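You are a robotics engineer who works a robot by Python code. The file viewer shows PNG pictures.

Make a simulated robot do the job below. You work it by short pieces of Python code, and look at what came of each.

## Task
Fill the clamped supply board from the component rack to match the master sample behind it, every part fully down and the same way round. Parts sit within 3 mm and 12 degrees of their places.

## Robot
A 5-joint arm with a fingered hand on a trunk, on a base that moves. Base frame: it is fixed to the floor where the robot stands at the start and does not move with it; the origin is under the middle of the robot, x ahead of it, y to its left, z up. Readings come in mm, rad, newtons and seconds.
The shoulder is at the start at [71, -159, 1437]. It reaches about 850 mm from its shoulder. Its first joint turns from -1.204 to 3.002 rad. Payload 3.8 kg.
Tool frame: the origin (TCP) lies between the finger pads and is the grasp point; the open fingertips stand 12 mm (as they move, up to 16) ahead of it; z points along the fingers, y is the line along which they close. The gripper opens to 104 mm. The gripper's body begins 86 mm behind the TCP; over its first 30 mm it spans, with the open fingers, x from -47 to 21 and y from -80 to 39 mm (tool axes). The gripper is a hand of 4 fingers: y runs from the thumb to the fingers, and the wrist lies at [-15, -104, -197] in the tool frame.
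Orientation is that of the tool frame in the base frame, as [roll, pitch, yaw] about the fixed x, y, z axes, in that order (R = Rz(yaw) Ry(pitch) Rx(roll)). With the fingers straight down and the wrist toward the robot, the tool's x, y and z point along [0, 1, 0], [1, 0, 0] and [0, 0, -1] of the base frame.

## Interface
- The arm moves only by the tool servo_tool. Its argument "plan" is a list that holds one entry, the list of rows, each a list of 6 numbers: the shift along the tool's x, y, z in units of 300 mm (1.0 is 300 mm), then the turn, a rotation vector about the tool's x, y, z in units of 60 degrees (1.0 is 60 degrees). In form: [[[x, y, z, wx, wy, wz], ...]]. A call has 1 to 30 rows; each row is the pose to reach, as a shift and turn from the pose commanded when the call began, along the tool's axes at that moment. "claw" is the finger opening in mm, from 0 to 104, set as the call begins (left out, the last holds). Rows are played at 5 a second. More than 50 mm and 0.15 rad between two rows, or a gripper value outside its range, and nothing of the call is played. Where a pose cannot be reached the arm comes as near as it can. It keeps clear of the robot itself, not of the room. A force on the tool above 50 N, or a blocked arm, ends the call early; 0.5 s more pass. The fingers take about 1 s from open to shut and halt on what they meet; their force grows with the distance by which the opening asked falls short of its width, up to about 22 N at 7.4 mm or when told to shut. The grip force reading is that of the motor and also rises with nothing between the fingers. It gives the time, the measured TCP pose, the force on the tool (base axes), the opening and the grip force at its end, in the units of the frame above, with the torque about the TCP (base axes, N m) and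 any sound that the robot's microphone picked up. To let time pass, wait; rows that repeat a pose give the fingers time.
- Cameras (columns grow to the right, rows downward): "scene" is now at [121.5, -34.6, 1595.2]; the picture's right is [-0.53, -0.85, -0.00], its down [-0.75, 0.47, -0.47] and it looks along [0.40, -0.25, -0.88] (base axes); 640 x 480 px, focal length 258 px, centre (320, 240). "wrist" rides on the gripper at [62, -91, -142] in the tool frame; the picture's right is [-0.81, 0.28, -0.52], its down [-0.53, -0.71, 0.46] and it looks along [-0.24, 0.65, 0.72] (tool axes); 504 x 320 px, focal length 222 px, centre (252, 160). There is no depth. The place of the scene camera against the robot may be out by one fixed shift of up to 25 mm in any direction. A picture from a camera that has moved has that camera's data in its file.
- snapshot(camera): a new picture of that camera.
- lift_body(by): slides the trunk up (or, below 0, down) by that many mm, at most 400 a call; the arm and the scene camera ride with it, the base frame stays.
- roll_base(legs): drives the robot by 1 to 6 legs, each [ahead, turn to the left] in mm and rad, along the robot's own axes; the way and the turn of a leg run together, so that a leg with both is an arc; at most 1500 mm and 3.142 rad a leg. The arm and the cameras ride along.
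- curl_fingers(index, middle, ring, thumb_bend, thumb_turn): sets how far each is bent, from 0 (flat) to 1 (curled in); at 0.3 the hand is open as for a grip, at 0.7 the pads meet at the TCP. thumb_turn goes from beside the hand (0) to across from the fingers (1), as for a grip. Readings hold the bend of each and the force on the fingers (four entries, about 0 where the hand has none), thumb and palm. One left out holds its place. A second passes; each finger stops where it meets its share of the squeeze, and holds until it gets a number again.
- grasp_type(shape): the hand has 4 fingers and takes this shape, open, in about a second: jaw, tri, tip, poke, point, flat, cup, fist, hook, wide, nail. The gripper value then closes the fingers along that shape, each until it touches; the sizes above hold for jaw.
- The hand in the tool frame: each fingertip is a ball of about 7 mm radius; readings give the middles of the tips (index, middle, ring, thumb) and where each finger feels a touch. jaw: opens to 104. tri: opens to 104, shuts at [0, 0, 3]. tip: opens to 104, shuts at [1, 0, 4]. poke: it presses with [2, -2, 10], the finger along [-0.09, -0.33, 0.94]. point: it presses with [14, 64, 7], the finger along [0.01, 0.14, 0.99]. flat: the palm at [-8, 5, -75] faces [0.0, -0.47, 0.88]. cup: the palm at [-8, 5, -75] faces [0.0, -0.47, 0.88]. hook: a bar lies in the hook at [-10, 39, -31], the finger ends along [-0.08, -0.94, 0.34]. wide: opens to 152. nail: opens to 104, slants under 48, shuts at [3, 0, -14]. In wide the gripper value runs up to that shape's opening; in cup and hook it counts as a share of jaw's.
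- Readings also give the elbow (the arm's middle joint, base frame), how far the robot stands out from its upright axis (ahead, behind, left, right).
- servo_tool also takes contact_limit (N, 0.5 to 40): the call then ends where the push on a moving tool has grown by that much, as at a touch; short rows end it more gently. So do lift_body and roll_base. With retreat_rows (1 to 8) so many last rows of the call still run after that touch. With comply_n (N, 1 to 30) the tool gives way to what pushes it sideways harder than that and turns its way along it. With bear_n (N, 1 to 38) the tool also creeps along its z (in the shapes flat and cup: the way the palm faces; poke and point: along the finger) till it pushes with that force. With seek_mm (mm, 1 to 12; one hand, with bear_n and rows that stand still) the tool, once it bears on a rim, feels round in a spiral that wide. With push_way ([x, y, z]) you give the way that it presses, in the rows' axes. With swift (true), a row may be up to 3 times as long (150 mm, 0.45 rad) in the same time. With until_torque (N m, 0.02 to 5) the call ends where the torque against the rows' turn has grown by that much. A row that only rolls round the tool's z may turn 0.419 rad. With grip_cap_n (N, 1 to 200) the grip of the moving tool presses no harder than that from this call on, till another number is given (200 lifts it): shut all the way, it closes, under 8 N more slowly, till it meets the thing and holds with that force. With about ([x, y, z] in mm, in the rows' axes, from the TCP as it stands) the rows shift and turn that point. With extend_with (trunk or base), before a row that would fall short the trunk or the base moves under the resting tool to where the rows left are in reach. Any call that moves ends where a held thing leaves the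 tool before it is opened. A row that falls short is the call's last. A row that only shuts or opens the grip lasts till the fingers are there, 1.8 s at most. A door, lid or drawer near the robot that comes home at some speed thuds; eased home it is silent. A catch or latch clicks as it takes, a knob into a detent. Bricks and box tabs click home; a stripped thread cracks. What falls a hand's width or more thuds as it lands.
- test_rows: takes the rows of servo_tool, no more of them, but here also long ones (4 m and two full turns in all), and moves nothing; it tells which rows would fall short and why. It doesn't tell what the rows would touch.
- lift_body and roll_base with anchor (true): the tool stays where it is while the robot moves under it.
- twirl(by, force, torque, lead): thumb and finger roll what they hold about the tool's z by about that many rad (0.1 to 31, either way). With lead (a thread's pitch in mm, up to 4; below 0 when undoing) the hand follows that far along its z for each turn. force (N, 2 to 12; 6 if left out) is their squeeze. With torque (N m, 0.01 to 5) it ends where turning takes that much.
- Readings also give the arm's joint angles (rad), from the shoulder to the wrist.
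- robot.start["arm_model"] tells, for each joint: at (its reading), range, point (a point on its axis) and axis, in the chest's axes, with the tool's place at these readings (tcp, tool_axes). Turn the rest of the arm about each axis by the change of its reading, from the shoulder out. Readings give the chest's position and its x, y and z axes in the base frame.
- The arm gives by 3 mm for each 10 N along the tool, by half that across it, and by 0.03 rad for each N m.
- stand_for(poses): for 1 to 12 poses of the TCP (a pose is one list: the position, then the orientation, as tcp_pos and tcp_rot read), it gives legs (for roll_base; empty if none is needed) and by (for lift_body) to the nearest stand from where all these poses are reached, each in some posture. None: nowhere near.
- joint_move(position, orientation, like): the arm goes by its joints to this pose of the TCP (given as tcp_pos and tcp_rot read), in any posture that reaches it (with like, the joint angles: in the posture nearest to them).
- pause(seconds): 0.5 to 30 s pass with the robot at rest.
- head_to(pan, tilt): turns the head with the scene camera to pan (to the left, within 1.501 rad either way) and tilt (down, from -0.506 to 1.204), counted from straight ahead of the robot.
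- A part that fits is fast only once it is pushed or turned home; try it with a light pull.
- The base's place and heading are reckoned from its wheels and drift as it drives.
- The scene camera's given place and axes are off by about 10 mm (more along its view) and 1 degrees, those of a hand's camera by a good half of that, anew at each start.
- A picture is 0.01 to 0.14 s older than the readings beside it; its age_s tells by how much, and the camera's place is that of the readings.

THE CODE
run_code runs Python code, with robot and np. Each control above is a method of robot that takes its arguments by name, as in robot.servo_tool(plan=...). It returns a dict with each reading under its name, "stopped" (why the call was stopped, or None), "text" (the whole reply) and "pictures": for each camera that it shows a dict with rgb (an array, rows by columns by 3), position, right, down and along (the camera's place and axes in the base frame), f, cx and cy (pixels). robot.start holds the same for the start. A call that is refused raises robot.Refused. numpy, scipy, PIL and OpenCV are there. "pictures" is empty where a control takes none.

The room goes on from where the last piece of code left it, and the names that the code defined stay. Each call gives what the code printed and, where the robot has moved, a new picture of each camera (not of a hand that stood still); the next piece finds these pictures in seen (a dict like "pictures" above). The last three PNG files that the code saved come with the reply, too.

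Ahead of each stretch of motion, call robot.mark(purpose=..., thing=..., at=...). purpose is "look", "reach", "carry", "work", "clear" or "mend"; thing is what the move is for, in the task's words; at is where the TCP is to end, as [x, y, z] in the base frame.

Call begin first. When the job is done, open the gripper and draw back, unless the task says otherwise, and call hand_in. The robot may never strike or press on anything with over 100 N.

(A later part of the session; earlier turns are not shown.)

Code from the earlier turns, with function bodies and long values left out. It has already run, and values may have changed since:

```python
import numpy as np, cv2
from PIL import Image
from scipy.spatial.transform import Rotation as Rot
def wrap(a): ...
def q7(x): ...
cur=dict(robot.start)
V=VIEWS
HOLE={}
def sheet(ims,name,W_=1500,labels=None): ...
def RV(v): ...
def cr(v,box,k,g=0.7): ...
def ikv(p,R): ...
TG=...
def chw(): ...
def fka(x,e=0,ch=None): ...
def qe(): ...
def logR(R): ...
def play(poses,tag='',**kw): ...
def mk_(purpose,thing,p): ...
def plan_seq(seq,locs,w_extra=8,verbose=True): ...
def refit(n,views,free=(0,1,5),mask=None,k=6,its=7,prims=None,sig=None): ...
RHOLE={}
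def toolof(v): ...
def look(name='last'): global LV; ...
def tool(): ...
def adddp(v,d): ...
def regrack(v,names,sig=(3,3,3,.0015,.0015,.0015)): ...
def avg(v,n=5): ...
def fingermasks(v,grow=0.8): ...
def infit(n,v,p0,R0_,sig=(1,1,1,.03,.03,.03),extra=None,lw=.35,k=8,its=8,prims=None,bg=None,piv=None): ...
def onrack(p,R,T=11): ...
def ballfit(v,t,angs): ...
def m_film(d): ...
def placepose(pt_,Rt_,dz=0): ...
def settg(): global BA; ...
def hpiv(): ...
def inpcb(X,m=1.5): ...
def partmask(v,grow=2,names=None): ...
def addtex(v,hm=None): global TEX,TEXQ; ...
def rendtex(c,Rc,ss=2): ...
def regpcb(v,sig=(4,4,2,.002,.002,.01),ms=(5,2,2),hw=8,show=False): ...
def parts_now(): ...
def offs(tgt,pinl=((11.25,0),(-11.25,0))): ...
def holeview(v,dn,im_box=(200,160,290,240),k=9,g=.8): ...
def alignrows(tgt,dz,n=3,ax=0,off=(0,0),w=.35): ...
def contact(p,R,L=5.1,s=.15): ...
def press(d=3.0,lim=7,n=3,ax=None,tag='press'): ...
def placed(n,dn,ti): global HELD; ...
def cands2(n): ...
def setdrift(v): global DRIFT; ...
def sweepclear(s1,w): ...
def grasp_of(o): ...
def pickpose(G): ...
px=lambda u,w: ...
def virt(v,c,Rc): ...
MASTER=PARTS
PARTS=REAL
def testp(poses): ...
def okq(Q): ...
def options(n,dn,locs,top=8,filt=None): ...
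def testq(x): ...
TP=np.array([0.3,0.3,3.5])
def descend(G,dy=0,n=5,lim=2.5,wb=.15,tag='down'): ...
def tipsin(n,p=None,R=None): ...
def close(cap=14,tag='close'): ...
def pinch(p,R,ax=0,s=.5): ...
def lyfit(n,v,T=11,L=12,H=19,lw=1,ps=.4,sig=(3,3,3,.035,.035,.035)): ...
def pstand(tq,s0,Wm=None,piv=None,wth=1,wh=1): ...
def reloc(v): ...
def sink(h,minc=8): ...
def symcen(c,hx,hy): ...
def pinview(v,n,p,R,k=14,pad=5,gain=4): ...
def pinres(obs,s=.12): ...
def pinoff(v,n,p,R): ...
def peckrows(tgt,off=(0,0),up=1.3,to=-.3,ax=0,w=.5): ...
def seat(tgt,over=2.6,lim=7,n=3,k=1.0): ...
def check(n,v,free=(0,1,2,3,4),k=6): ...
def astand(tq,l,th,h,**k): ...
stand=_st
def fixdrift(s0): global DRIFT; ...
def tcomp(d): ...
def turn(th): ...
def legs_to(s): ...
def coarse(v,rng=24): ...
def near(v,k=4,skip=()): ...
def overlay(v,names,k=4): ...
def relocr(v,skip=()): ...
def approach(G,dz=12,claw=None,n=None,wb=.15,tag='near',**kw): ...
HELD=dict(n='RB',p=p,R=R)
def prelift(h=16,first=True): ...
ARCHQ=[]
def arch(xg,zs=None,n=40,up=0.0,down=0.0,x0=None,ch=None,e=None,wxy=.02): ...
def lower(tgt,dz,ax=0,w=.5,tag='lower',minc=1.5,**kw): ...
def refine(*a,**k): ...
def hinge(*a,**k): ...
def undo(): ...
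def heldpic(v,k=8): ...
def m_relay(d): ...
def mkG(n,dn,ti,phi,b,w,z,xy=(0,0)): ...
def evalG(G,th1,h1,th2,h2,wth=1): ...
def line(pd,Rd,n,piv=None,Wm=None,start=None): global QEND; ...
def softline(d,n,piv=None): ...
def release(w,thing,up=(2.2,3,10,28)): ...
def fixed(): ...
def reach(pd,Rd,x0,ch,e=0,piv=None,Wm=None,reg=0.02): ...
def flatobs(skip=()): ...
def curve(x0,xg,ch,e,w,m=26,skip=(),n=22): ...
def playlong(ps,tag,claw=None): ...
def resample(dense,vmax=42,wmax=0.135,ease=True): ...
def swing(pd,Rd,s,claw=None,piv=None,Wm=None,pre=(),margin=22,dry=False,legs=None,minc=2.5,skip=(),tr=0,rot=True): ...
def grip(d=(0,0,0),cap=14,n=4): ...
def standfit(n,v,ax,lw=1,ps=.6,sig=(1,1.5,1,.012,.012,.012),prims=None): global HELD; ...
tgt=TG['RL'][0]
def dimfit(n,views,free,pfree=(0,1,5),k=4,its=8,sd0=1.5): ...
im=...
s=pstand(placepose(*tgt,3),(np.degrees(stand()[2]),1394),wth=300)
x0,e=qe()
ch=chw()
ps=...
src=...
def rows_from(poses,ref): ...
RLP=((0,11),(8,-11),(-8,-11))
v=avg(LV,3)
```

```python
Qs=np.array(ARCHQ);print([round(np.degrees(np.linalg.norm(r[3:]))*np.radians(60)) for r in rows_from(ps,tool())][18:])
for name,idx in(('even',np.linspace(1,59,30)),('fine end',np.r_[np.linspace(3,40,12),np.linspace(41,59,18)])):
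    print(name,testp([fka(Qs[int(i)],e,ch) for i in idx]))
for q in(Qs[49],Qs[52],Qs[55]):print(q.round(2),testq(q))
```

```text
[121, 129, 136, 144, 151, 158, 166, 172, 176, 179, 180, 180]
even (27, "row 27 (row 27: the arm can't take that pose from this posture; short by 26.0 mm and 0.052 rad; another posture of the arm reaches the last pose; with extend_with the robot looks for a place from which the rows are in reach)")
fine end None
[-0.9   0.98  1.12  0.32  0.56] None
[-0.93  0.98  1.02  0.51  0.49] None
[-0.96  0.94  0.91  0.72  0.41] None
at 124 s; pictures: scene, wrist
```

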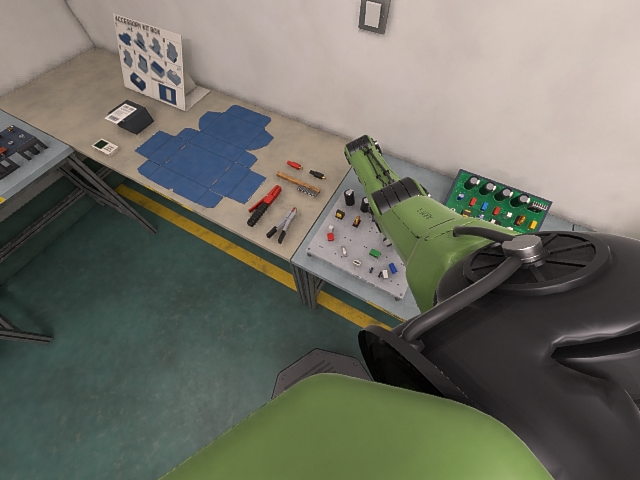

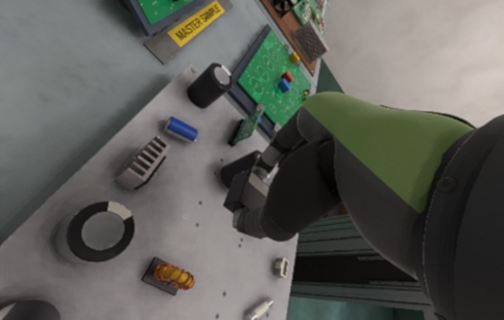

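```python
src=r'''
def resample(dense,vmax=42,wmax=0.135,qmax=.125,ch=None):
    ch=ch or chw();Q=np.array([ikv(ch[1].T@(p-ch[0]),ch[1].T@R)[0][0] for p,R in dense]);s=[0]
    for i,((a,A),(b,B)) in enumerate(zip(dense[:-1],dense[1:])):s.append(s[-1]+max(np.linalg.norm(b-a)/vmax,Rot.from_matrix(A.T@B).magnitude()/wmax,np.abs(wrap(Q[i+1]-Q[i])*[1,1,1.3,.85,.6]).max()/qmax,1e-9))
    s=np.array(s);L=s[-1]
    if L>28.5 and L<30.5 and wmax<.14:return resample(dense,46,.148,qmax*1.09,ch)
    if L>28.5:
        k=np.searchsorted(s,L/2);return resample(dense[:k+1],vmax,wmax,qmax,ch)+[None]+resample(dense[k:],vmax,wmax,qmax,ch)
    n=int(np.ceil(L+1.5));v=np.ones(n);v[0]=.5;v[-1]=.3
    if n>3:v[-2]=.7
    out=[]
    for x in np.cumsum(v)/v.sum()*L:
        i=max(min(np.searchsorted(s,x-1e-9),len(s)-1),1);u=(x-s[i-1])/(s[i]-s[i-1]);(a,A),(b,B)=dense[i-1],dense[i];out.append((a+(b-a)*u,A@RV(logR(A.T@B)*u)))
    return out
def playlong(ps,tag,claw=None):
    cuts=[-1]+[i for i,a in enumerate(ps) if a is None]+[len(ps)]
    for a,b in zip(cuts[:-1],cuts[1:]):
        t=testp(ps[a+1:b]);assert t is None,t
        r=play(ps[a+1:b],tag,**({} if claw is None or a>=0 else dict(claw=claw)))
        assert r['stopped'] is None and not any('reach' in k for k in r),r['text']
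    return r
'''
s_=open('exe8.py').read().replace("ps=resample(pre+d)","ps=resample(pre+d,ch=ch)")+src;open('exe8.py','w').write(s_);exec(s_)
swing(*placepose(*tgt,14),s,piv=hpiv(),rot=False);v=avg(LV,3);reloc(v);offs(tgt,RLP)
s=pstand(placepose(*tgt,3),(np.degrees(stand()[2]),1394),wth=300);sink(s[3],minc=3)
v=avg(LV,4);V['RLp']=v;regpcb(v);im=refine(v,s=.3,sr=.012,ax=1,ps=.5,use_pins=False);offs(tgt,RLP);sheet([im],'a.png')
```

```text
swing raise 0 q [-0.98  0.82  0.74  0.99  0.27] sweep {'RB': (39.1, 0), 'clips': (43.8, 0), 'pcb': (49.1, 0)} path {'master': (23.7, 23), 'pcb': (25.4, 37), 'CD': (25.6, 9)} rows 29
Traceback (most recent call last):
  File "code99", line 25, in <module>
    swing(*placepose(*tgt,14),s,piv=hpiv(),rot=False);v=avg(LV,3);reloc(v);offs(tgt,RLP)
    ~~~~~^^^^^^^^^^^^^^^^^^^^^^^^^^^^^^^^^^^^^^^^^^^^
AssertionError: (25, "row 25, 26, 27, 28, 29 (row 25: the arm can't take that pose from this posture; short by 27.0 mm and 0.07 rad; another posture of the arm reaches the last pose; with extend_with the robot looks for a place from which the rows are in reach)")
at 124 s; pictures: scene, wrist
```

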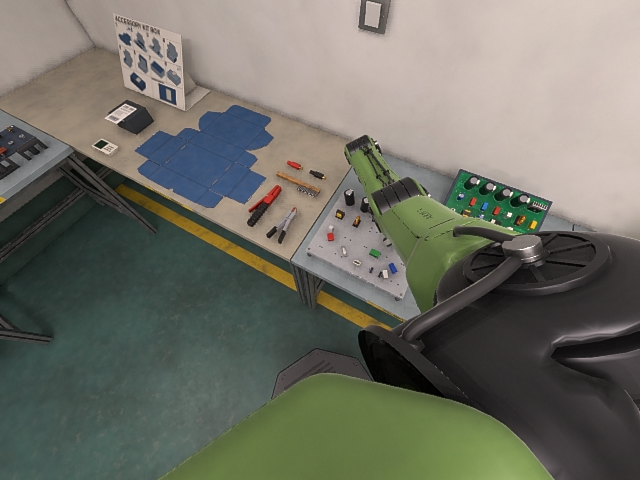

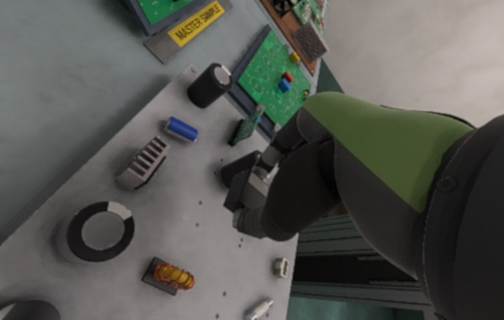

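```python
def miderr(ps,ch):
    o=[]
    for (a,A),(b,B) in zip(ps[:-1],ps[1:]):
        p,R=(a+b)/2,A@RV(logR(A.T@B)/2);Q,E=ikv(ch[1].T@(p-ch[0]),ch[1].T@R);o.append(E[0]-e)
    return np.array(o)
ps=resample([fka(x,e,ch) for x in ARCHQ]);print((miderr(ps,ch)*1000).round(1));Qr=np.array([ikv(ch[1].T@(p-ch[0]),ch[1].T@R)[0][0] for p,R in ps]);print(np.diff(Qr,axis=0)[20:].round(2),Qr[22:26].round(2))
def jac(x):
    p,R=fka(x);J=[]
    for d in np.eye(5)*1e-4:p2,R2=fka(x+d);J.append(np.r_[(p2-p)/1000,logR(R2@R.T)*.3]/1e-4)
    return np.linalg.svd(np.array(J))[1][-1]
print(np.array([jac(x) for x in Qr]).round(3))
for n in(8,10,12,14):print(n,testp([fka(Qs[int(i)],e,ch) for i in np.r_[np.linspace(3,40,30-n),np.linspace(40,59,n+1)[1:]]]))
```

```text
[ 0.3 -0.6 -1.3 -1.4 -1.  -0.7 -0.6 -0.6 -0.5 -0.5 -0.5 -0.5 -0.5 -0.4 -0.4 -0.4 -0.4 -0.5 -0.7 -1.1 -1.6 -2.3 -2.9 -3.8 -4.9 -5.6 -3.6 -1.5]
[[-0.05  0.02 -0.05  0.16 -0.05]
 [-0.04  0.02 -0.06  0.16 -0.05]
 [-0.03  0.   -0.07  0.16 -0.05]
 [-0.03 -0.01 -0.08  0.16 -0.06]
 [-0.02 -0.03 -0.09  0.16 -0.06]
 [-0.01 -0.05 -0.09  0.16 -0.07]
 [-0.01 -0.05 -0.06  0.1  -0.06]
 [ 0.   -0.02 -0.03  0.04 -0.02]] [[-0.88  0.98  1.16  0.23  0.59]
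 [-0.91  0.98  1.09  0.38  0.54]
 [-0.94  0.97  1.01  0.54  0.48]
 [-0.96  0.94  0.92  0.69  0.42]]
[0.07 0.07 0.09 0.09 0.1  0.1  0.11 0.11 0.11 0.11 0.11 0.11 0.11 0.11 0.11 0.11 0.11 0.11 0.11 0.11 0.1  0.1  0.1  0.11 0.11 0.11 0.1  0.1  0.1 ]
8 (28, "row 28, 29, 30 (row 28: the arm can't take that pose from this posture; short by 39.0 mm and 0.087 rad; another posture of the arm reaches the last pose; with extend_with the robot looks for a place from which the rows are in reach)")
10 None
12 None
14 (30, "row 30 (row 30: the arm can't take that pose from this posture; short by 34.0 mm and 0.035 rad; another posture of the arm reaches the last pose; with extend_with the robot looks for a place from which the rows are in reach)")
at 124 s; pictures: scene, wrist
```

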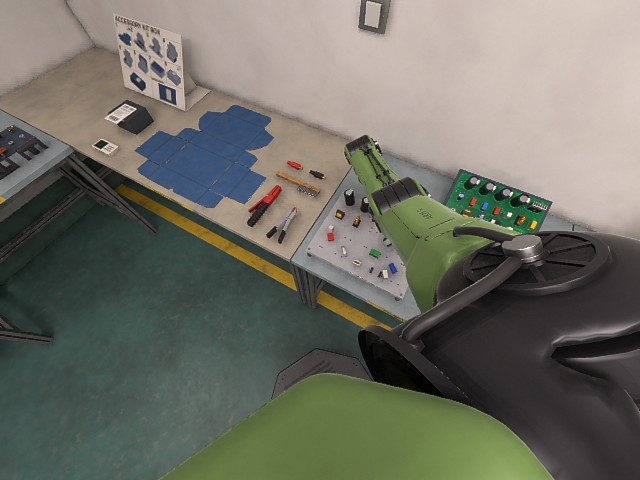

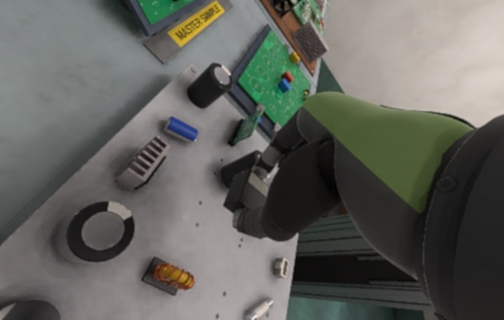

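```python
src=r'''
def nudge(ps,de):
    ch=chw();out=[]
    for i,(p,R) in enumerate(ps):
        Q,E=ikv(ch[1].T@(p-ch[0]),ch[1].T@R);p2,R2=fka(Q[0],E[0]+de*min(1,(i+1)/max(len(ps)*.6,1)),ch);out.append((p+R@TP-R2@TP,R2))
    return out
def passing(ps):
    t0=None
    for de in(0,.004,-.004,.008,-.008,.013,-.013):
        q=nudge(ps,de) if de else ps;t=testp(q)
        if t is None:
            if de:print('nudged',de)
            return q
        t0=t0 or t
    raise AssertionError(t0)
def playlong(ps,tag,claw=None):
    cuts=[-1]+[i for i,a in enumerate(ps) if a is None]+[len(ps)]
    for a,b in zip(cuts[:-1],cuts[1:]):
        r=play(passing(ps[a+1:b]),tag,**({} if claw is None or a>=0 else dict(claw=claw)))
        assert r['stopped'] is None and not any('reach' in k for k in r),r['text']
    return r
'''
open('exe8.py','a').write(src);exec(src)
print([(de,testp(nudge(ps,de)) is None) for de in(-.016,-.012,-.008,-.004,.002,.004,.008,.012,.016,.02)])
swing(*placepose(*tgt,14),s,piv=hpiv(),rot=False);v=avg(LV,3);reloc(v);offs(tgt,RLP)
s=pstand(placepose(*tgt,3),(np.degrees(stand()[2]),1394),wth=300);sink(s[3],minc=3)
v=avg(LV,4);V['RLp']=v;regpcb(v);im=refine(v,s=.3,sr=.012,ax=1,ps=.5,use_pins=False);offs(tgt,RLP);sheet([im],'a.png')
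```

```text
[(-0.016, False), (-0.012, False), (-0.008, False), (-0.004, False), (0.002, False), (0.004, False), (0.008, True), (0.012, True), (0.016, True), (0.02, True)]
swing raise 0 q [-0.98  0.82  0.74  0.99  0.27] sweep {'RB': (39.1, 0), 'clips': (43.8, 0), 'pcb': (49.1, 0)} path {'master': (23.7, 23), 'pcb': (25.4, 37), 'CD': (25.6, 9)} rows 29
nudged 0.008
[swing] t 130.6 rows 29 stop None tcp [ 430.6 -577.5  869. ] err [ 0.4  1.3 -1.1] [0.2 0.  0.2] F [0.2, 0.4, -0.1] w 27.2 g 13.8 h 1443.8 {'touch': [[1.1, 17.0, 4.7], None, None, [1.2, -15.0, 3.0]], "joints allow a turn about the tool's z of": [0.0, 0.0]}
regpcb [-0.02 -2.39 -0.03] [2.3 0.2 2. ] n 308 res 0.06
drift [2.5 1.8] 0.64 stand (-24,-246,56.3,1444)
leads vs holes (part axes) [[-0.19, -0.57, 48.54], [0.4, -0.33, 47.9], [0.42, -0.78, 48.37]] tilt/yaw [1.  1.7 1.6]
stand (-24,-246,56.3,1406) [-0.95  0.79  0.73  0.95  0.24] [0. 0. 0.]
sink -38 {'pcb': (9.8, 11), 'RB': (18.3, 10), 'clips': (18.8, 11)}
lift -38.1 None stand (-25,-246,56.3,1406) tcp [ 429.6 -580.3  832.8]
regpcb [ 0.61  1.21 -0.46] [ 0.5 -0.5 -1. ] n 257 res 0.06
pins [] RL infit [ 0.6   0.08 -0.12 -0.51 -2.    0.95] sd [0.1  0.14 0.19 0.39 0.42 0.36] rms 4.2
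leads vs holes (part axes) [[0.03, -0.04, 11.91], [0.28, 0.06, 11.33], [0.28, -0.12, 11.24]] tilt/yaw [ 1.6 -0.3  0.6]
at 132 s; pictures: scene, wrist, a.png
```

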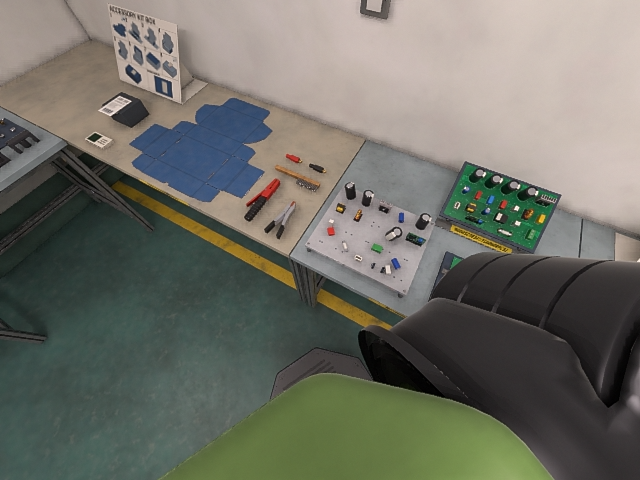

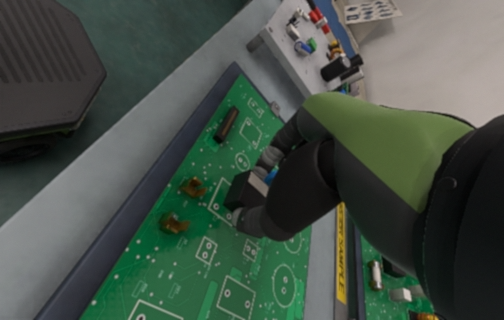

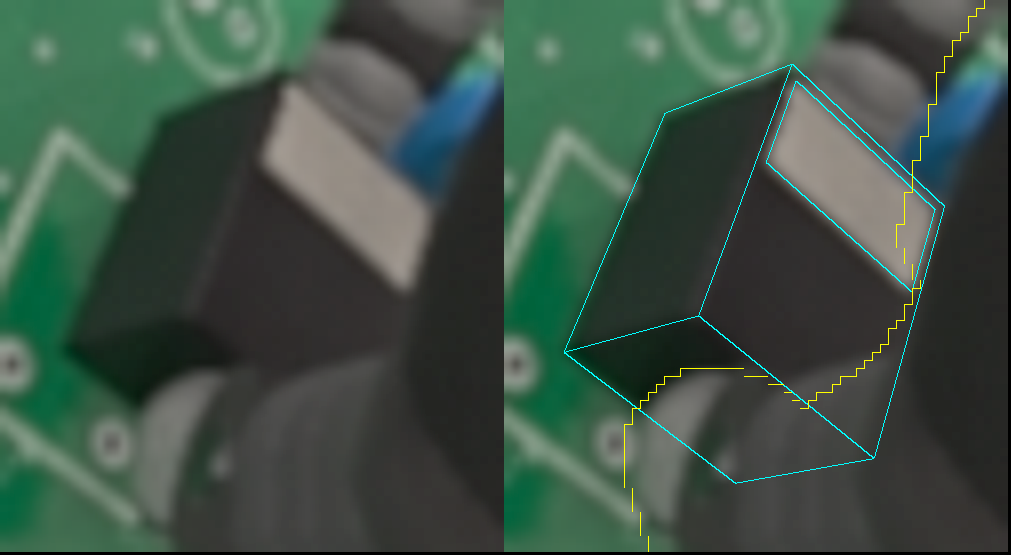

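```python
src=r'''
def passing(ps):
    des=np.arange(-.024,.0241,.008);ok=[testp(nudge(ps,de)) is None for de in des]
    if not any(ok):raise AssertionError(testp(ps))
    good=des[ok];de=good[np.abs(good-good.mean()).argmin()] if abs(good.mean())>.0045 or not ok[3] else 0
    if de:print('nudged',round(de,3),np.array(ok,int))
    return nudge(ps,de) if de else ps
'''
open('exe8.py','a').write(src);exec(src)
r=play(peckrows(tgt,up=2,w=.8),'peck',contact_limit=3);v=avg(LV,2);regpcb(v);offs(tgt,RLP);print(cur['finger forces'])
```

```text
residual turn [-1.4 -1.9 -0.6]
[peck] t 133.6 rows 5 stop stopped in row 5: the force on the tool changed by as much as was asked; the commanded pose now lies on the row's line, as far along as the tool got tcp [ 429.8 -578.9  817.1] err [ 0.2 -1.   1.4] [-0.   0.2  0.1] F [0.0, 0.5, -0.8] w 27.7 g 14.1 h 1406.4 {'touch': [[0.7, 16.4, 3.8], None, None, [0.1, -14.6, 3.4]], "joints allow a turn about the tool's z of": [0.0, 0.0], 'stopped in row 5': "the force on the tool changed by as much as was asked; the commanded pose now lies on the row's line, as far along as the tool got"}
regpcb [ 0.93  1.17 -0.1 ] [2.3 0.9 0.6] n 238 res 0.07
leads vs holes (part axes) [[0.9, 0.66, -4.15], [0.69, 0.6, -3.38], [0.7, 0.73, -3.86]] tilt/yaw [-1.4 -1.7 -0.5]
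[13.6, 0.0, 0.1, 0.1, 12.9, 0.0]
at 134 s; pictures: scene, wrist
```

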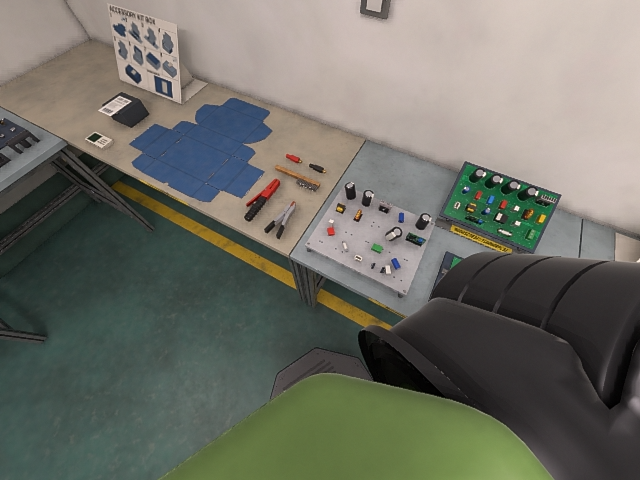

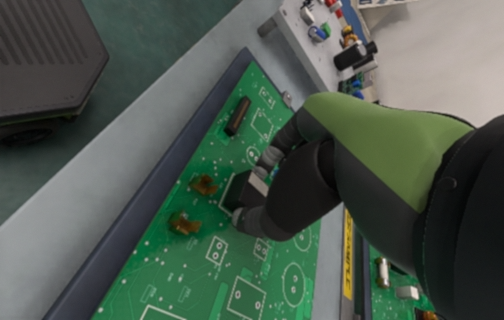

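```python
mk_('work','relay',tool()[0]);r=press(4.5,7);v=avg(LV,2);regpcb(v);offs(tgt,RLP);im=hinge(v,s=.4);offs(tgt,RLP)
H_=HELD;placed('RL','RL',0)
WB0=dict(PARTS['WB']);PARTS['WB']=dict(WB0,p=WB0['p']+WB0['R']@[0,0,20])
SEQ=[('WA','W2'),('RA','R1'),('WB','W1'),('E1','EB'),('CC','C4'),('TB','TB'),('HS','HS'),('TO','TO'),('TR','TR'),('CN','CN'),('CD','C3'),('CB','C2'),('CA','C1'),('KD','KD'),('FU','FU')]
PL=plan_seq(SEQ,[stand()[:2]])
PL=plan_seq([('WA','W1'),SEQ[1],('WB','W2'),SEQ[3]],[stand()[:2]])
PARTS['WB']=WB0
```

```text
[press] t 134.6 rows 3 stop None tcp [ 429.5 -579.3  815.1] err [-0.8 -2.   2.5] [0.1 0.1 0.1] F [1.3, 0.6, 5.5] w 27.7 g 14.8 h 1406.5 {'touch': [[-0.9, 17.0, 4.5], None, None, [0.5, -14.9, 3.2]], "joints allow a turn about the tool's z of": [0.0, 0.0]}
regpcb [ 0.41  1.43 -0.41] [ 2.6  1.  -1.3] n 222 res 0.07
leads vs holes (part axes) [[0.51, 0.33, -6.4], [0.27, 0.26, -5.59], [0.28, 0.41, -6.29]] tilt/yaw [-1.2 -2.5 -0.6]
RL infit [-0.54 -0.28 -1.1  -0.54  2.15  0.24] sd [0.09 0.15 0.2  0.33 0.38 0.3 ] rms 4.6
leads vs holes (part axes) [[0.06, 0.26, -5.06], [-0.2, 0.17, -4.77], [-0.2, 0.36, -4.87]] tilt/yaw [-0.6 -0.3 -0.7]
cost 31.093730868723554
WA W2 phi,b,w,ti 0 24 (12, 0) 0 (-25,-246,80.0,1402) -> 0 (-25,-246,55.0,1402)
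RA R1 phi,b,w,ti 0 45 (26, 0) 0 (-25,-246,75.0,1372) -> 0 (-25,-246,75.0,1372)
WB W1 phi,b,w,ti 180 -40 (12, 1) 0 (-25,-246,52.5,1372) -> 0 (-25,-246,42.5,1372)
E1 EB phi,b,w,ti 120 -45 (16, 0) 0 (-25,-246,57.5,1357) -> 0 (-25,-246,45.0,1433)
CC C4 phi,b,w,ti 60 0 (34, 0) 0 (-25,-246,50.0,1341) -> 0 (-25,-246,55.0,1341)
TB TB phi,b,w,ti 0 45 (30.3, 0) 0 (-25,-246,82.5,1265) -> 0 (-25,-246,7.5,1127)
HS HS phi,b,w,ti 0 0 (14, 0) 0 (-25,-246,40.0,1127) -> 0 (-25,-246,37.5,1372)
TO TO phi,b,w,ti 270 12 (9, 1) 0 (-25,-246,62.5,1372) -> 0 (-25,-246,57.5,1326)
TR TR phi,b,w,ti 0 12 (26, 0) 0 (-25,-246,70.0,1295) -> 0 (-25,-246,35.0,1295)
CN CN phi,b,w,ti 0 0 (20, 0) 0 (-25,-246,72.5,1372) -> 0 (-25,-246,27.5,1372)
CD C3 phi,b,w,ti 0 0 (34, 0) 0 (-25,-246,30.0,1372) -> 0 (-25,-246,37.5,1372)
CB C2 phi,b,w,ti 15 0 (34, 0) 0 (-25,-246,45.0,1372) -> 0 (-25,-246,40.0,1372)
CA C1 phi,b,w,ti 330 0 (34, 0) 0 (-25,-246,37.5,1372) -> 0 (-25,-246,32.5,1387)
KD KD phi,b,w,ti 0 0 (1.6, 0) 0 (-25,-246,35.0,1387) -> 0 (-25,-246,25.0,1387)
FU FU phi,b,w,ti 90 0 (38, 1) 0 (-25,-246,30.0,1387) -> 0 (-25,-246,20.0,1387)
no way WB 2
cost 5.746990816987242
WA W1 phi,b,w,ti 180 0 (12, 1) 0 (-25,-246,70.0,1418) -> 0 (-25,-246,35.0,1402)
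RA R1 phi,b,w,ti 0 45 (26, 0) 0 (-25,-246,75.0,1372) -> 0 (-25,-246,75.0,1372)
E1 EB phi,b,w,ti 120 -45 (16, 0) 0 (-25,-246,65.0,1387) -> 0 (-25,-246,45.0,1433)
at 135 s; pictures: scene, wrist
```

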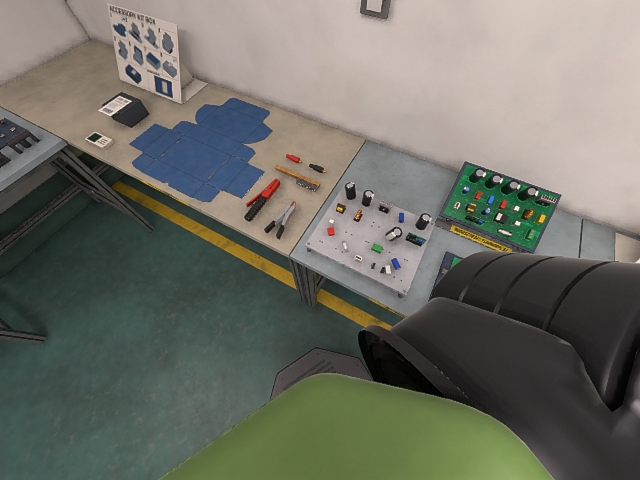

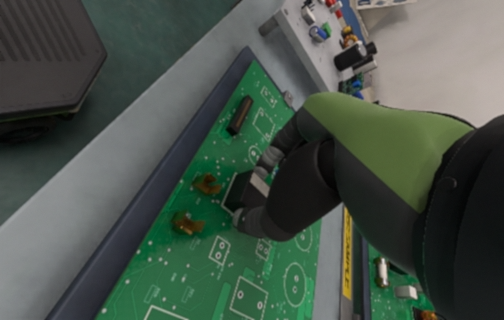

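```python
r=release(42,'relay',up=(2.2,3,10,26));v=avg(LV,2);regpcb(v);ims=check('RL',v,k=4)
ims+=dimfit('WA',['r4','RBh','RBd','r3'],[0,1,2],k=5);ims+=dimfit('CN',['r4','r1','RLh','RLl'],[0,1,2,3,4,5],k=5,sd0=3);ims+=dimfit('TR',['r3','r4','RBh'],list(range(10)),k=3);sheet(ims,'a.png')
options('WA','W2',[stand()[:2]],filt=lambda phi,b,w:phi in(0,180) and b>=0)
```

```text
[release] t 136.0 rows 4 stop None tcp [ 428.  -579.5  840.1] err [-2.3 -1.7 -0.7] [-0.1 -0.1  0. ] F [-0.5, 0.4, -0.4] w 41.8 g 0.1 h 1406.4 {"joints allow a turn about the tool's z of": [0.0, 0.0]}
regpcb [ 1.09  1.13 -0.74] [ 1.1  0.5 -0.4] n 249 res 0.06
RL refit [-0.09  0.17 -0.    0.87 -0.94] sd [0.12 0.12 0.15 0.33 0.27] rms 4.6
WA pose [0.5  0.47 0.02] d [13.3 12.  24.4] rms 8.2
CN pose [-0.61  1.33  0.05] d [18.8 10.8 14.9 18.6  7.9  9.7] rms 8.2
TR pose [-0.29  0.24  0.  ] d [25.8 27.1  1.6 12.3 26.4 24.3 26.  20.1 15.  14. ] rms 5.1
WA 0 0 ti 0 [ -25. -246.] pick [(87, 107)] place []
WA 0 0 ti 1 [ -25. -246.] pick [(87, 107)] place [(12, 27)]
WA 0 12 ti 0 [ -25. -246.] pick [(82, 82), (87, 95)] place []
WA 0 12 ti 1 [ -25. -246.] pick [(82, 82), (87, 95)] place [(17, 25)]
WA 0 24 ti 0 [ -25. -246.] pick [(77, 85)] place [(27, 27), (35, 35), (40, 40), (45, 45), (52, 55)]
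WA 0 24 ti 1 [ -25. -246.] pick [(77, 85)] place [(20, 27)]
WA 180 0 ti 0 [ -25. -246.] pick [(70, 72)] place [(12, 27)]
WA 180 0 ti 1 [ -25. -246.] pick [(70, 72)] place []
WA 180 12 ti 0 [ -25. -246.] pick [(65, 65)] place [(17, 25)]
WA 180 12 ti 1 [ -25. -246.] pick [(65, 65)] place []
WA 180 24 ti 0 [ -25. -246.] pick [] place [(20, 27)]
WA 180 24 ti 1 [ -25. -246.] pick [] place [(27, 27), (35, 35), (40, 40), (45, 45), (52, 55)]
at 136 s; pictures: scene, wrist, a.png
```

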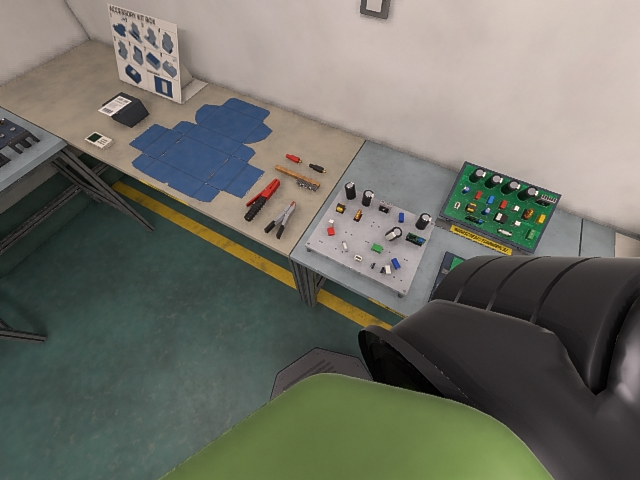

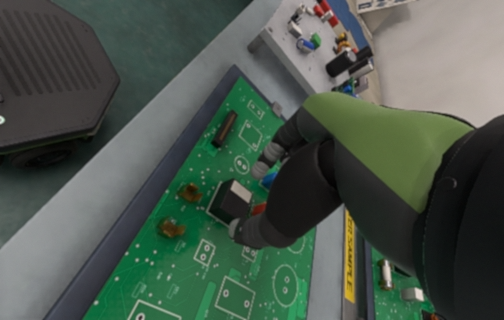

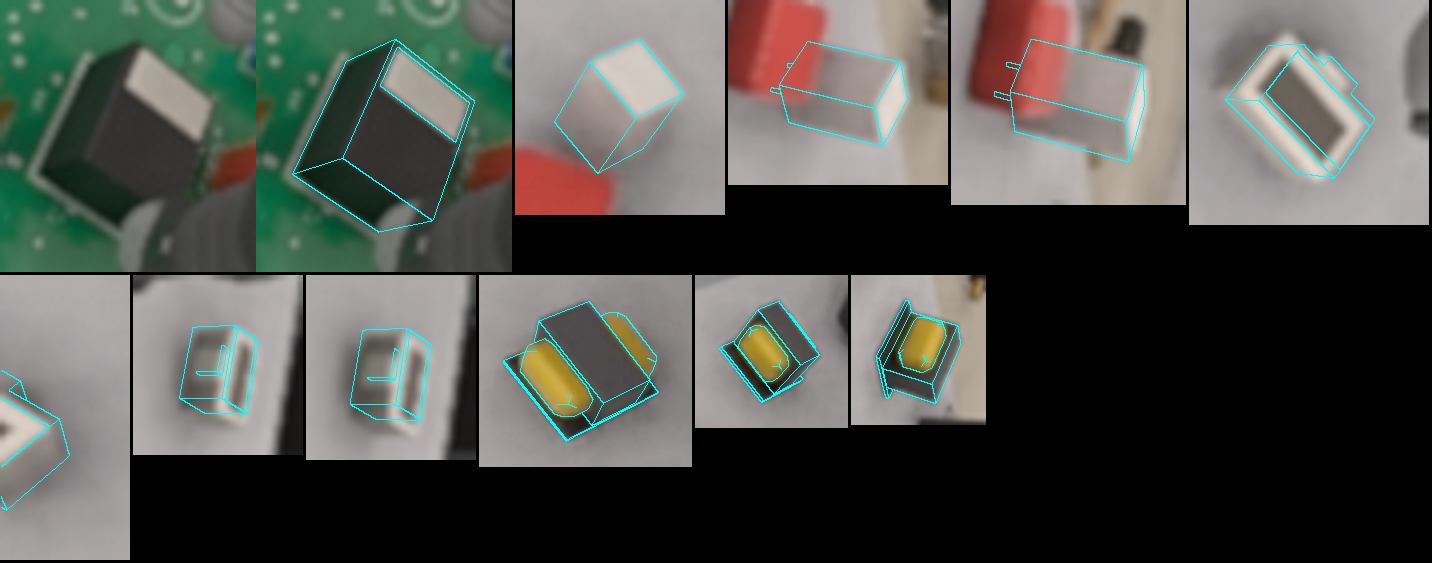

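```python
import time
import inspect
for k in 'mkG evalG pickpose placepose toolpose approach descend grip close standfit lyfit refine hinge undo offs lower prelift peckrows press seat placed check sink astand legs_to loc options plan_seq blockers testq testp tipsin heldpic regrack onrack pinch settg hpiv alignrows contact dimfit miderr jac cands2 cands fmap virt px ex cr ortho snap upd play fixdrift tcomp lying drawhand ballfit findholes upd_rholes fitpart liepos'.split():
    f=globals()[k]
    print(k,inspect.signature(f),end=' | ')
print()
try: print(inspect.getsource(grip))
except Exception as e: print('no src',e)
print('TP',TP)
for n,P_ in PARTS.items():
    print(n,P_['mk'].__name__,np.round(P_['d'],1).tolist(),P_['p'].round(1).tolist(),np.degrees(Rot.from_matrix(P_['R']).as_euler('xyz')).round(0).tolist())
```

```text
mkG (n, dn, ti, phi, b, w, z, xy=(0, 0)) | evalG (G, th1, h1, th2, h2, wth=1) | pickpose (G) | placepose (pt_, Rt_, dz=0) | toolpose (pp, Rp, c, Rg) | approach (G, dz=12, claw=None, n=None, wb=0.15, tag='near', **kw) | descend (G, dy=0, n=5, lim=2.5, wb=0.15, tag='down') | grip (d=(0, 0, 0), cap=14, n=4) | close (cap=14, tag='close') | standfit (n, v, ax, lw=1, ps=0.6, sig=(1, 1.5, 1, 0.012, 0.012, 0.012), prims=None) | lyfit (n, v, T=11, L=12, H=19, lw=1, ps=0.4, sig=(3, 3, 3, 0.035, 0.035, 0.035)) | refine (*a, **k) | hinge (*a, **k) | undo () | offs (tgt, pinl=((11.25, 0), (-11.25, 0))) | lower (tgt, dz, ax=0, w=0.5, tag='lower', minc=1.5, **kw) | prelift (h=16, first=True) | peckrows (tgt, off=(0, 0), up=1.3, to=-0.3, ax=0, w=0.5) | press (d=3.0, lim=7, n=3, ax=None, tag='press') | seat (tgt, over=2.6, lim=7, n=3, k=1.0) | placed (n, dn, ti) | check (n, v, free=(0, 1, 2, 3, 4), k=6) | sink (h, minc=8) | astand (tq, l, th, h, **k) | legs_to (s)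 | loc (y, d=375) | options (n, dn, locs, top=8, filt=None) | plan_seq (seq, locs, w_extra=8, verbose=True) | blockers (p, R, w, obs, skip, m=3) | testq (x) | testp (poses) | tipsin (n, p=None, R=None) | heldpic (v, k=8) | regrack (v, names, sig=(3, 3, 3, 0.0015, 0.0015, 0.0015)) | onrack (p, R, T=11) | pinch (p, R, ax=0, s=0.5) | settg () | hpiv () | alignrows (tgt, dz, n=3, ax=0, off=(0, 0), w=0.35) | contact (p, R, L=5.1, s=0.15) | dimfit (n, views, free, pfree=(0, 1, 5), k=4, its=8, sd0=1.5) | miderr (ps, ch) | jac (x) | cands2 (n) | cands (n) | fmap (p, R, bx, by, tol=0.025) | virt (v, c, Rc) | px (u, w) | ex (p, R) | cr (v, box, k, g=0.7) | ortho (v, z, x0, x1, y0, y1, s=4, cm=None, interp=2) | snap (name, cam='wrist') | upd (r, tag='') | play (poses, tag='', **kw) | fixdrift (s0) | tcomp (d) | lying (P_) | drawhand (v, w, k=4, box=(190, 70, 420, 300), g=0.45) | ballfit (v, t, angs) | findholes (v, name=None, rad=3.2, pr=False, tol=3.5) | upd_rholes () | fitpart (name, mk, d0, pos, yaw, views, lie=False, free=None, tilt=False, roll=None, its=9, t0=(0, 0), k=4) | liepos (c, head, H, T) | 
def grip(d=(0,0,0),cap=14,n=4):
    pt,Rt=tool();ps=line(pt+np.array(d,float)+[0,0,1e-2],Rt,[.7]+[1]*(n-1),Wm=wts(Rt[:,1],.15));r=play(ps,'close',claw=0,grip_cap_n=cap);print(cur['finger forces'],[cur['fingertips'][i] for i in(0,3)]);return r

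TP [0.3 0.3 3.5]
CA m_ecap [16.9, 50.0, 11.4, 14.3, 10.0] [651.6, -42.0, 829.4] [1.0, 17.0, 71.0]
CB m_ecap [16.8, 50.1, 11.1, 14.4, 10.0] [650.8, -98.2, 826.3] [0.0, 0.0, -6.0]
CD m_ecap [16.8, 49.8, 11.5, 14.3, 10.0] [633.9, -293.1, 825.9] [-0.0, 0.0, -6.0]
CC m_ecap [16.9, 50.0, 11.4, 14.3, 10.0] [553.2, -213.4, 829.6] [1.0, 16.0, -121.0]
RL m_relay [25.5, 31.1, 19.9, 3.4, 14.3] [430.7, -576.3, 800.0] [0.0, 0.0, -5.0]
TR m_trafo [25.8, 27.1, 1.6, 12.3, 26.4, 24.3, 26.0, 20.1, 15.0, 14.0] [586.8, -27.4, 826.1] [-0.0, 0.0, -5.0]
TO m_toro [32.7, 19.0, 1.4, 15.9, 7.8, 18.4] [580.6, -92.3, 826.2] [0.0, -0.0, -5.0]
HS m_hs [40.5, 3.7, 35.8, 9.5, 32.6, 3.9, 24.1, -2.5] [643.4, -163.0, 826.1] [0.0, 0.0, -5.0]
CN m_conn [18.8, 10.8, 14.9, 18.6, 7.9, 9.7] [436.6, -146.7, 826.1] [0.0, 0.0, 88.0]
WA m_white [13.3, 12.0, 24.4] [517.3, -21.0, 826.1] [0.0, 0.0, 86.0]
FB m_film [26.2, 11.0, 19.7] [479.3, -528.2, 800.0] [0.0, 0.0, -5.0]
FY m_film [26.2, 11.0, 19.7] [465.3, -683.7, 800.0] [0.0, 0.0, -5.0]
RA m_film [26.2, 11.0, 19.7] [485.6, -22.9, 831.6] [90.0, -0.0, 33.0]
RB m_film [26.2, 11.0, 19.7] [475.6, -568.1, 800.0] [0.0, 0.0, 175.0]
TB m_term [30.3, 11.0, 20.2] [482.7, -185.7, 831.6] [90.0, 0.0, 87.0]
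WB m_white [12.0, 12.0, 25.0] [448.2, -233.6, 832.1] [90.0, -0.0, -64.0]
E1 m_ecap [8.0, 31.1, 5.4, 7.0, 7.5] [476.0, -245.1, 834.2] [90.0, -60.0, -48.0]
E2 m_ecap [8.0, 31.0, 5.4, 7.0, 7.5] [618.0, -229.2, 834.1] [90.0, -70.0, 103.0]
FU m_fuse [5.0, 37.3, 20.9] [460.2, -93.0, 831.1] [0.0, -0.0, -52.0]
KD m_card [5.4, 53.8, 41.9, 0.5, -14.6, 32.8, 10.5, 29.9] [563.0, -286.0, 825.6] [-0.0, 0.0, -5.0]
at 136 s; pictures: none, as the robot has not moved
```

```python
for k,v in TG.items(): print(k,[(t[0].round(1).tolist(),round(float(np.degrees(np.arctan2(t[1][1,0],t[1][0,0]))),1)) for t in v],np.round(HOLE.get(k,[]),1).tolist())
print(list(V.keys()))
print(MASTER.keys())
v=look();avg(v,3)
Image.fromarray(v['rgb']).resize((1008,640),Image.BICUBIC).save('a.png')
s_=robot.snapshot(camera='scene')['pictures']['scene']['rgb'];Image.fromarray(s_).resize((1280,960),Image.BICUBIC).save('b.png')
```

```text
C1 [([541.5, -460.4, 800.0], -5.1)] [[541.9, -455.4], [541.0, -465.4]]
C2 [([536.7, -513.2, 800.0], -5.1)] [[537.2, -508.3], [536.3, -518.2]]
C3 [([532.0, -566.0, 800.0], -5.1)] [[532.4, -561.0], [531.6, -571.0]]
C4 [([527.4, -618.9, 800.0], -5.1)] [[527.8, -613.9], [526.9, -623.8]]
HS [([521.6, -674.4, 800.0], -5.1)] [[515.4, -661.6], [513.1, -685.7], [529.3, -676.0]]
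EA [([486.4, -445.5, 800.0], 174.9)] [[486.8, -441.7], [486.1, -449.2]]
EB [([435.2, -526.4, 800.0], 84.9)] [[438.9, -526.7], [431.4, -526.1]]
R1 [([482.6, -488.3, 800.0], -5.1), ([482.6, -488.3, 800.0], 174.9)] [[493.8, -489.3], [471.4, -487.4]]
R2 [([475.6, -568.1, 800.0], -5.1), ([475.6, -568.1, 800.0], 174.9)] [[486.8, -569.1], [464.4, -567.2]]
FB [([479.1, -528.2, 800.0], -5.1), ([479.1, -528.2, 800.0], 174.9)] [[490.3, -529.2], [467.9, -527.2]]
FY [([465.3, -683.7, 800.0], -5.1), ([465.3, -683.7, 800.0], 174.9)] [[476.5, -684.7], [454.1, -682.7]]
W1 [([472.4, -605.1, 800.0], -5.1), ([472.4, -605.1, 800.0], 174.9)] [[476.1, -605.4], [468.6, -604.7]]
W2 [([426.7, -622.1, 800.0], 84.9), ([426.7, -622.1, 800.0], -95.1)] [[427.1, -618.4], [426.4, -625.9]]
TO [([468.9, -644.9, 800.0], -5.1), ([468.9, -644.9, 800.0], 174.9)] [[480.8, -645.9], [456.9, -643.8]]
TR [([434.9, -481.2, 800.0], -5.1), ([434.9, -481.2, 800.0], 174.9)] [[443.1, -491.0], [426.7, -471.4]]
CN [([429.8, -437.6, 800.0], -5.1)] [[435.8, -438.1], [423.8, -437.0]]
RL [([430.7, -576.3, 800.0], -5.1)] [[431.7, -565.3], [437.7, -588.0], [421.7, -586.5]]
TB [([408.2, -672.9, 800.0], -5.1)] [[418.2, -673.7], [398.3, -672.0]]
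KD [([399.2, -503.8, 801.0], -5.1)] []
FU [([389.6, -602.8, 809.0], -5.1), ([389.6, -602.8, 809.0], 174.9)] []
['s0', 'w0', 'b1', 'm1', 'b2', 'r1', 'r2', 'r3', 'r4', 'last', 'FBh', 'FBd', 'FBd2', 'FBg', 'FBp', 'FBc', 'FYh', 'FYg0', 'FYd', 'FYg', 'FYa', 'FYp', 'RBh', 'RBd', 'RBg', 'RBl', 'RBp', 'RLh', 'RLd', 'RLg', 'RLl', 'RLp']
dict_keys(['C1', 'C2', 'C3', 'C4', 'HS', 'EA', 'EB', 'R1', 'R2', 'FB', 'FY', 'W1', 'W2', 'TO', 'TR', 'CN', 'RL', 'TB', 'KD', 'FU'])
at 136 s; pictures: a.png, b.png
```

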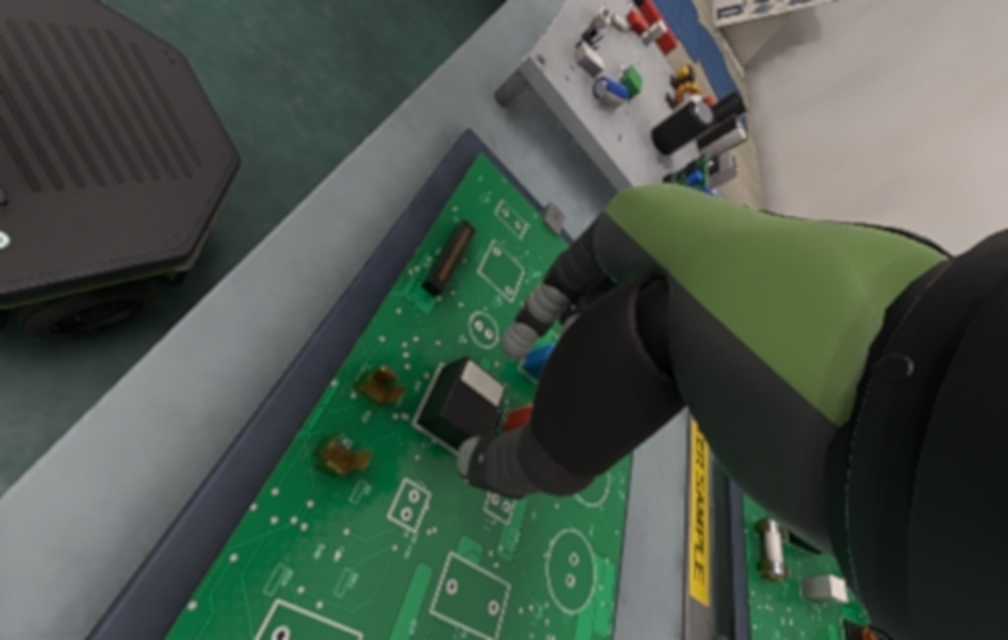

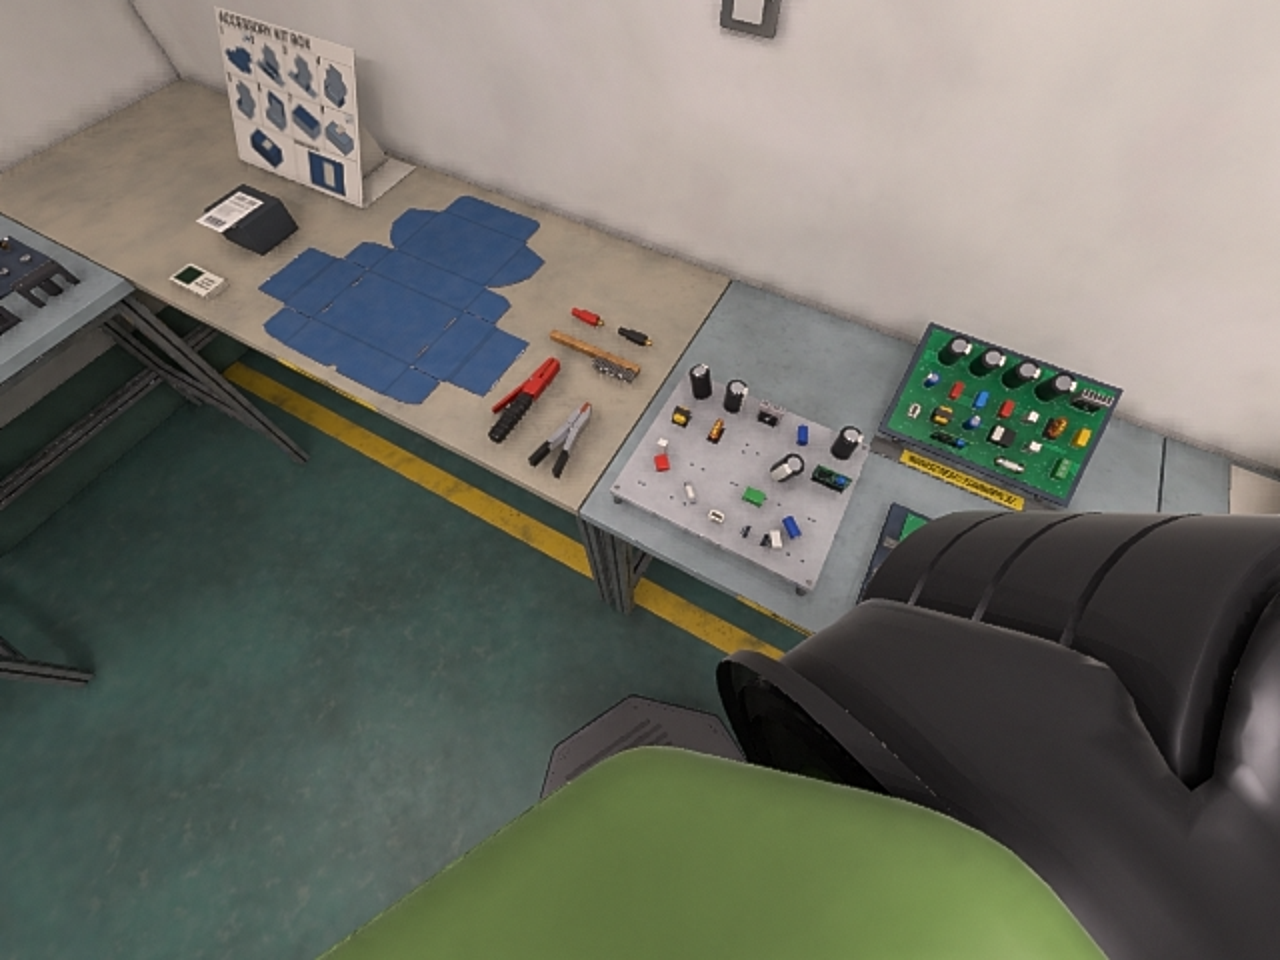

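```python
PARTS['WA']['d']=np.array([12.,12,25]);PARTS['WA']['p'][:2]=517.7,-21
print({k:np.round(v_,1).tolist() for k,v_ in RHOLE.items()})
for b in (0,12,24):
    G=mkG('WA','W2',0,0,b,12,17);s1,s2=evalG(G,80,1402,55,1402)
G=mkG('WA','W2',0,180,0,12,17);evalG(G,70,1402,20,1402)
G=mkG('WA','W2',0,0,24,12,17);s1,s2=evalG(G,80,1402,55,1402)
tp=pickpose(G);swing(tp[0]+[0,0,35],tp[1],s1,claw=28,dry=True)
```

```text
{'h1a': [505.7, -147.2, 826.1], 'h1b': [505.0, -154.7, 826.1], 'h2a': [500.7, -204.0, 826.1], 'h2b': [498.6, -226.7, 826.1], 'h3a': [494.2, -276.7, 826.1], 'h3b': [493.7, -284.5, 826.1], 'h4a': [425.2, -262.9, 826.1], 'h4b': [423.1, -285.3, 826.1], 'h5a': [512.1, -76.3, 826.1], 'h5b': [510.3, -96.2, 826.1], 'h6a': [447.5, -11.6, 826.1], 'h6b': [446.8, -19.1, 826.1], 'h7a': [442.4, -68.8, 826.1], 'h7b': [440.5, -91.3, 826.1]}
b 0 {'RA': 5} {'RL': 4}
stand (-25,-246,83.8,1355) [-0.93  1.31  1.54  0.06  1.28] [ 0. -0. -0.] elbow [ 471. -282. 1279.]
stand (-25,-246,64.9,1328) [-1.05  0.79  0.38  1.38  0.5 ] [ 0.9 -3.7 -2.6] elbow [ 294. -532. 1183.]
b 12 {'RA': 5} {'RL': 4}
stand (-25,-246,83.7,1369) [-0.85  1.18  1.64 -0.22  1.02] [ 0. -0. -0.] elbow [ 455. -307. 1262.]
stand (-25,-246,55.3,1366) [-1.04  0.88  0.68  1.09  0.33] [-0. -0. -0.] elbow [ 270. -576. 1231.]
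b 24 {'RA': 5} {'RL': 3}
stand (-25,-246,81.4,1398) [-0.63  0.9   1.63 -0.42  0.54] [ 0. -0. -0.] elbow [ 400. -342. 1210.]
stand (-25,-246,55.0,1405) [-0.84  0.74  0.47  1.13  0.09] [0. 0. 0.] elbow [ 247. -554. 1216.]
b 0 {} {'RL': 0}
stand (-25,-246,69.1,1405) [ 0.49  0.39  0.79 -1.87  2.55] [-0. -0.  0.] elbow [ 340. -124. 1142.]
stand (-25,-246,19.5,1405) [-0.12  0.59  1.38 -1.54  1.99] [-0. -0.  0.] elbow [ 158. -561. 1121.]
b 24 {'RA': 5} {'RL': 3}
stand (-25,-246,81.4,1398) [-0.63  0.9   1.63 -0.42  0.54] [ 0. -0. -0.] elbow [ 400. -342. 1210.]
stand (-25,-246,55.0,1405) [-0.84  0.74  0.47  1.13  0.09] [0. 0. 0.] elbow [ 247. -554. 1216.]
swing raise 30 q [-0.85  1.26  1.85 -0.55  0.92] sweep {'CC': (28.7, 4), 'KD': (41.9, 0), 'TO': (51.5, 22)} path {'RL': (17.3, 0), 'KD': (24.5, 44), 'FB': (25.0, 2)} rows 14
at 136 s; pictures: none, as the robot has not moved
```

```python
mk_('reach','white capacitor',tp[0]);swing(tp[0]+[0,0,35],tp[1],s1,claw=26)
v=avg(LV,3);ns=relocr(v);V['WAh']=v
p,R,ims=refit('WA',[v]);sheet([cr(v,(130,40,400,300),3)]+ims+overlay(v,ns),'a.png')
```

```text
swing raise 30 q [-0.85  1.26  1.85 -0.55  0.92] sweep {'CC': (28.7, 4), 'KD': (41.9, 0), 'TO': (51.5, 22)} path {'RL': (17.3, 0), 'KD': (24.5, 44), 'FB': (25.0, 2)} rows 14
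nudged -0.016 [1 1 1 1 0 0 0]
[swing] t 139.3 rows 14 stop None tcp [ 562.8 -270.7  917. ] err [ 1.9  0.9 -2.8] [-0.3  0.3 -0.3] F [-0.1, 0.0, 0.1] w 27.7 g 0.0 h 1406.0 {"joints allow a turn about the tool's z of": [0.0, 0.0]}
turn 25.1 None stand (-24,-247,81.2,1407) wanted 81.4
coarse 6.0 [1. 1.] 0.0
drift [1.6 2.4] 1.12 stand (-23,-247,81.2,1407)
['RA', 'TO', 'TR', 'CA']
reg [0.95 0.78 0.14] [ 1.34  3.13 -0.33] rms 5.0 {'h5a': [-0.2, -0.0], 'h5b': [-0.2, -0.1], 'h6a': [-0.1, 0.0], 'h6b': [0.0, 0.0], 'h7a': [0.1, -0.0], 'h7b': [0.0, -0.1]}
drift [2.6 3.3] 1.1 stand (-22,-246,81.2,1407)
WA refit [-0.98 -0.24  1.11] sd [0.11 0.12 1.25] rms 7.3
at 141 s; pictures: scene, wrist, a.png
```

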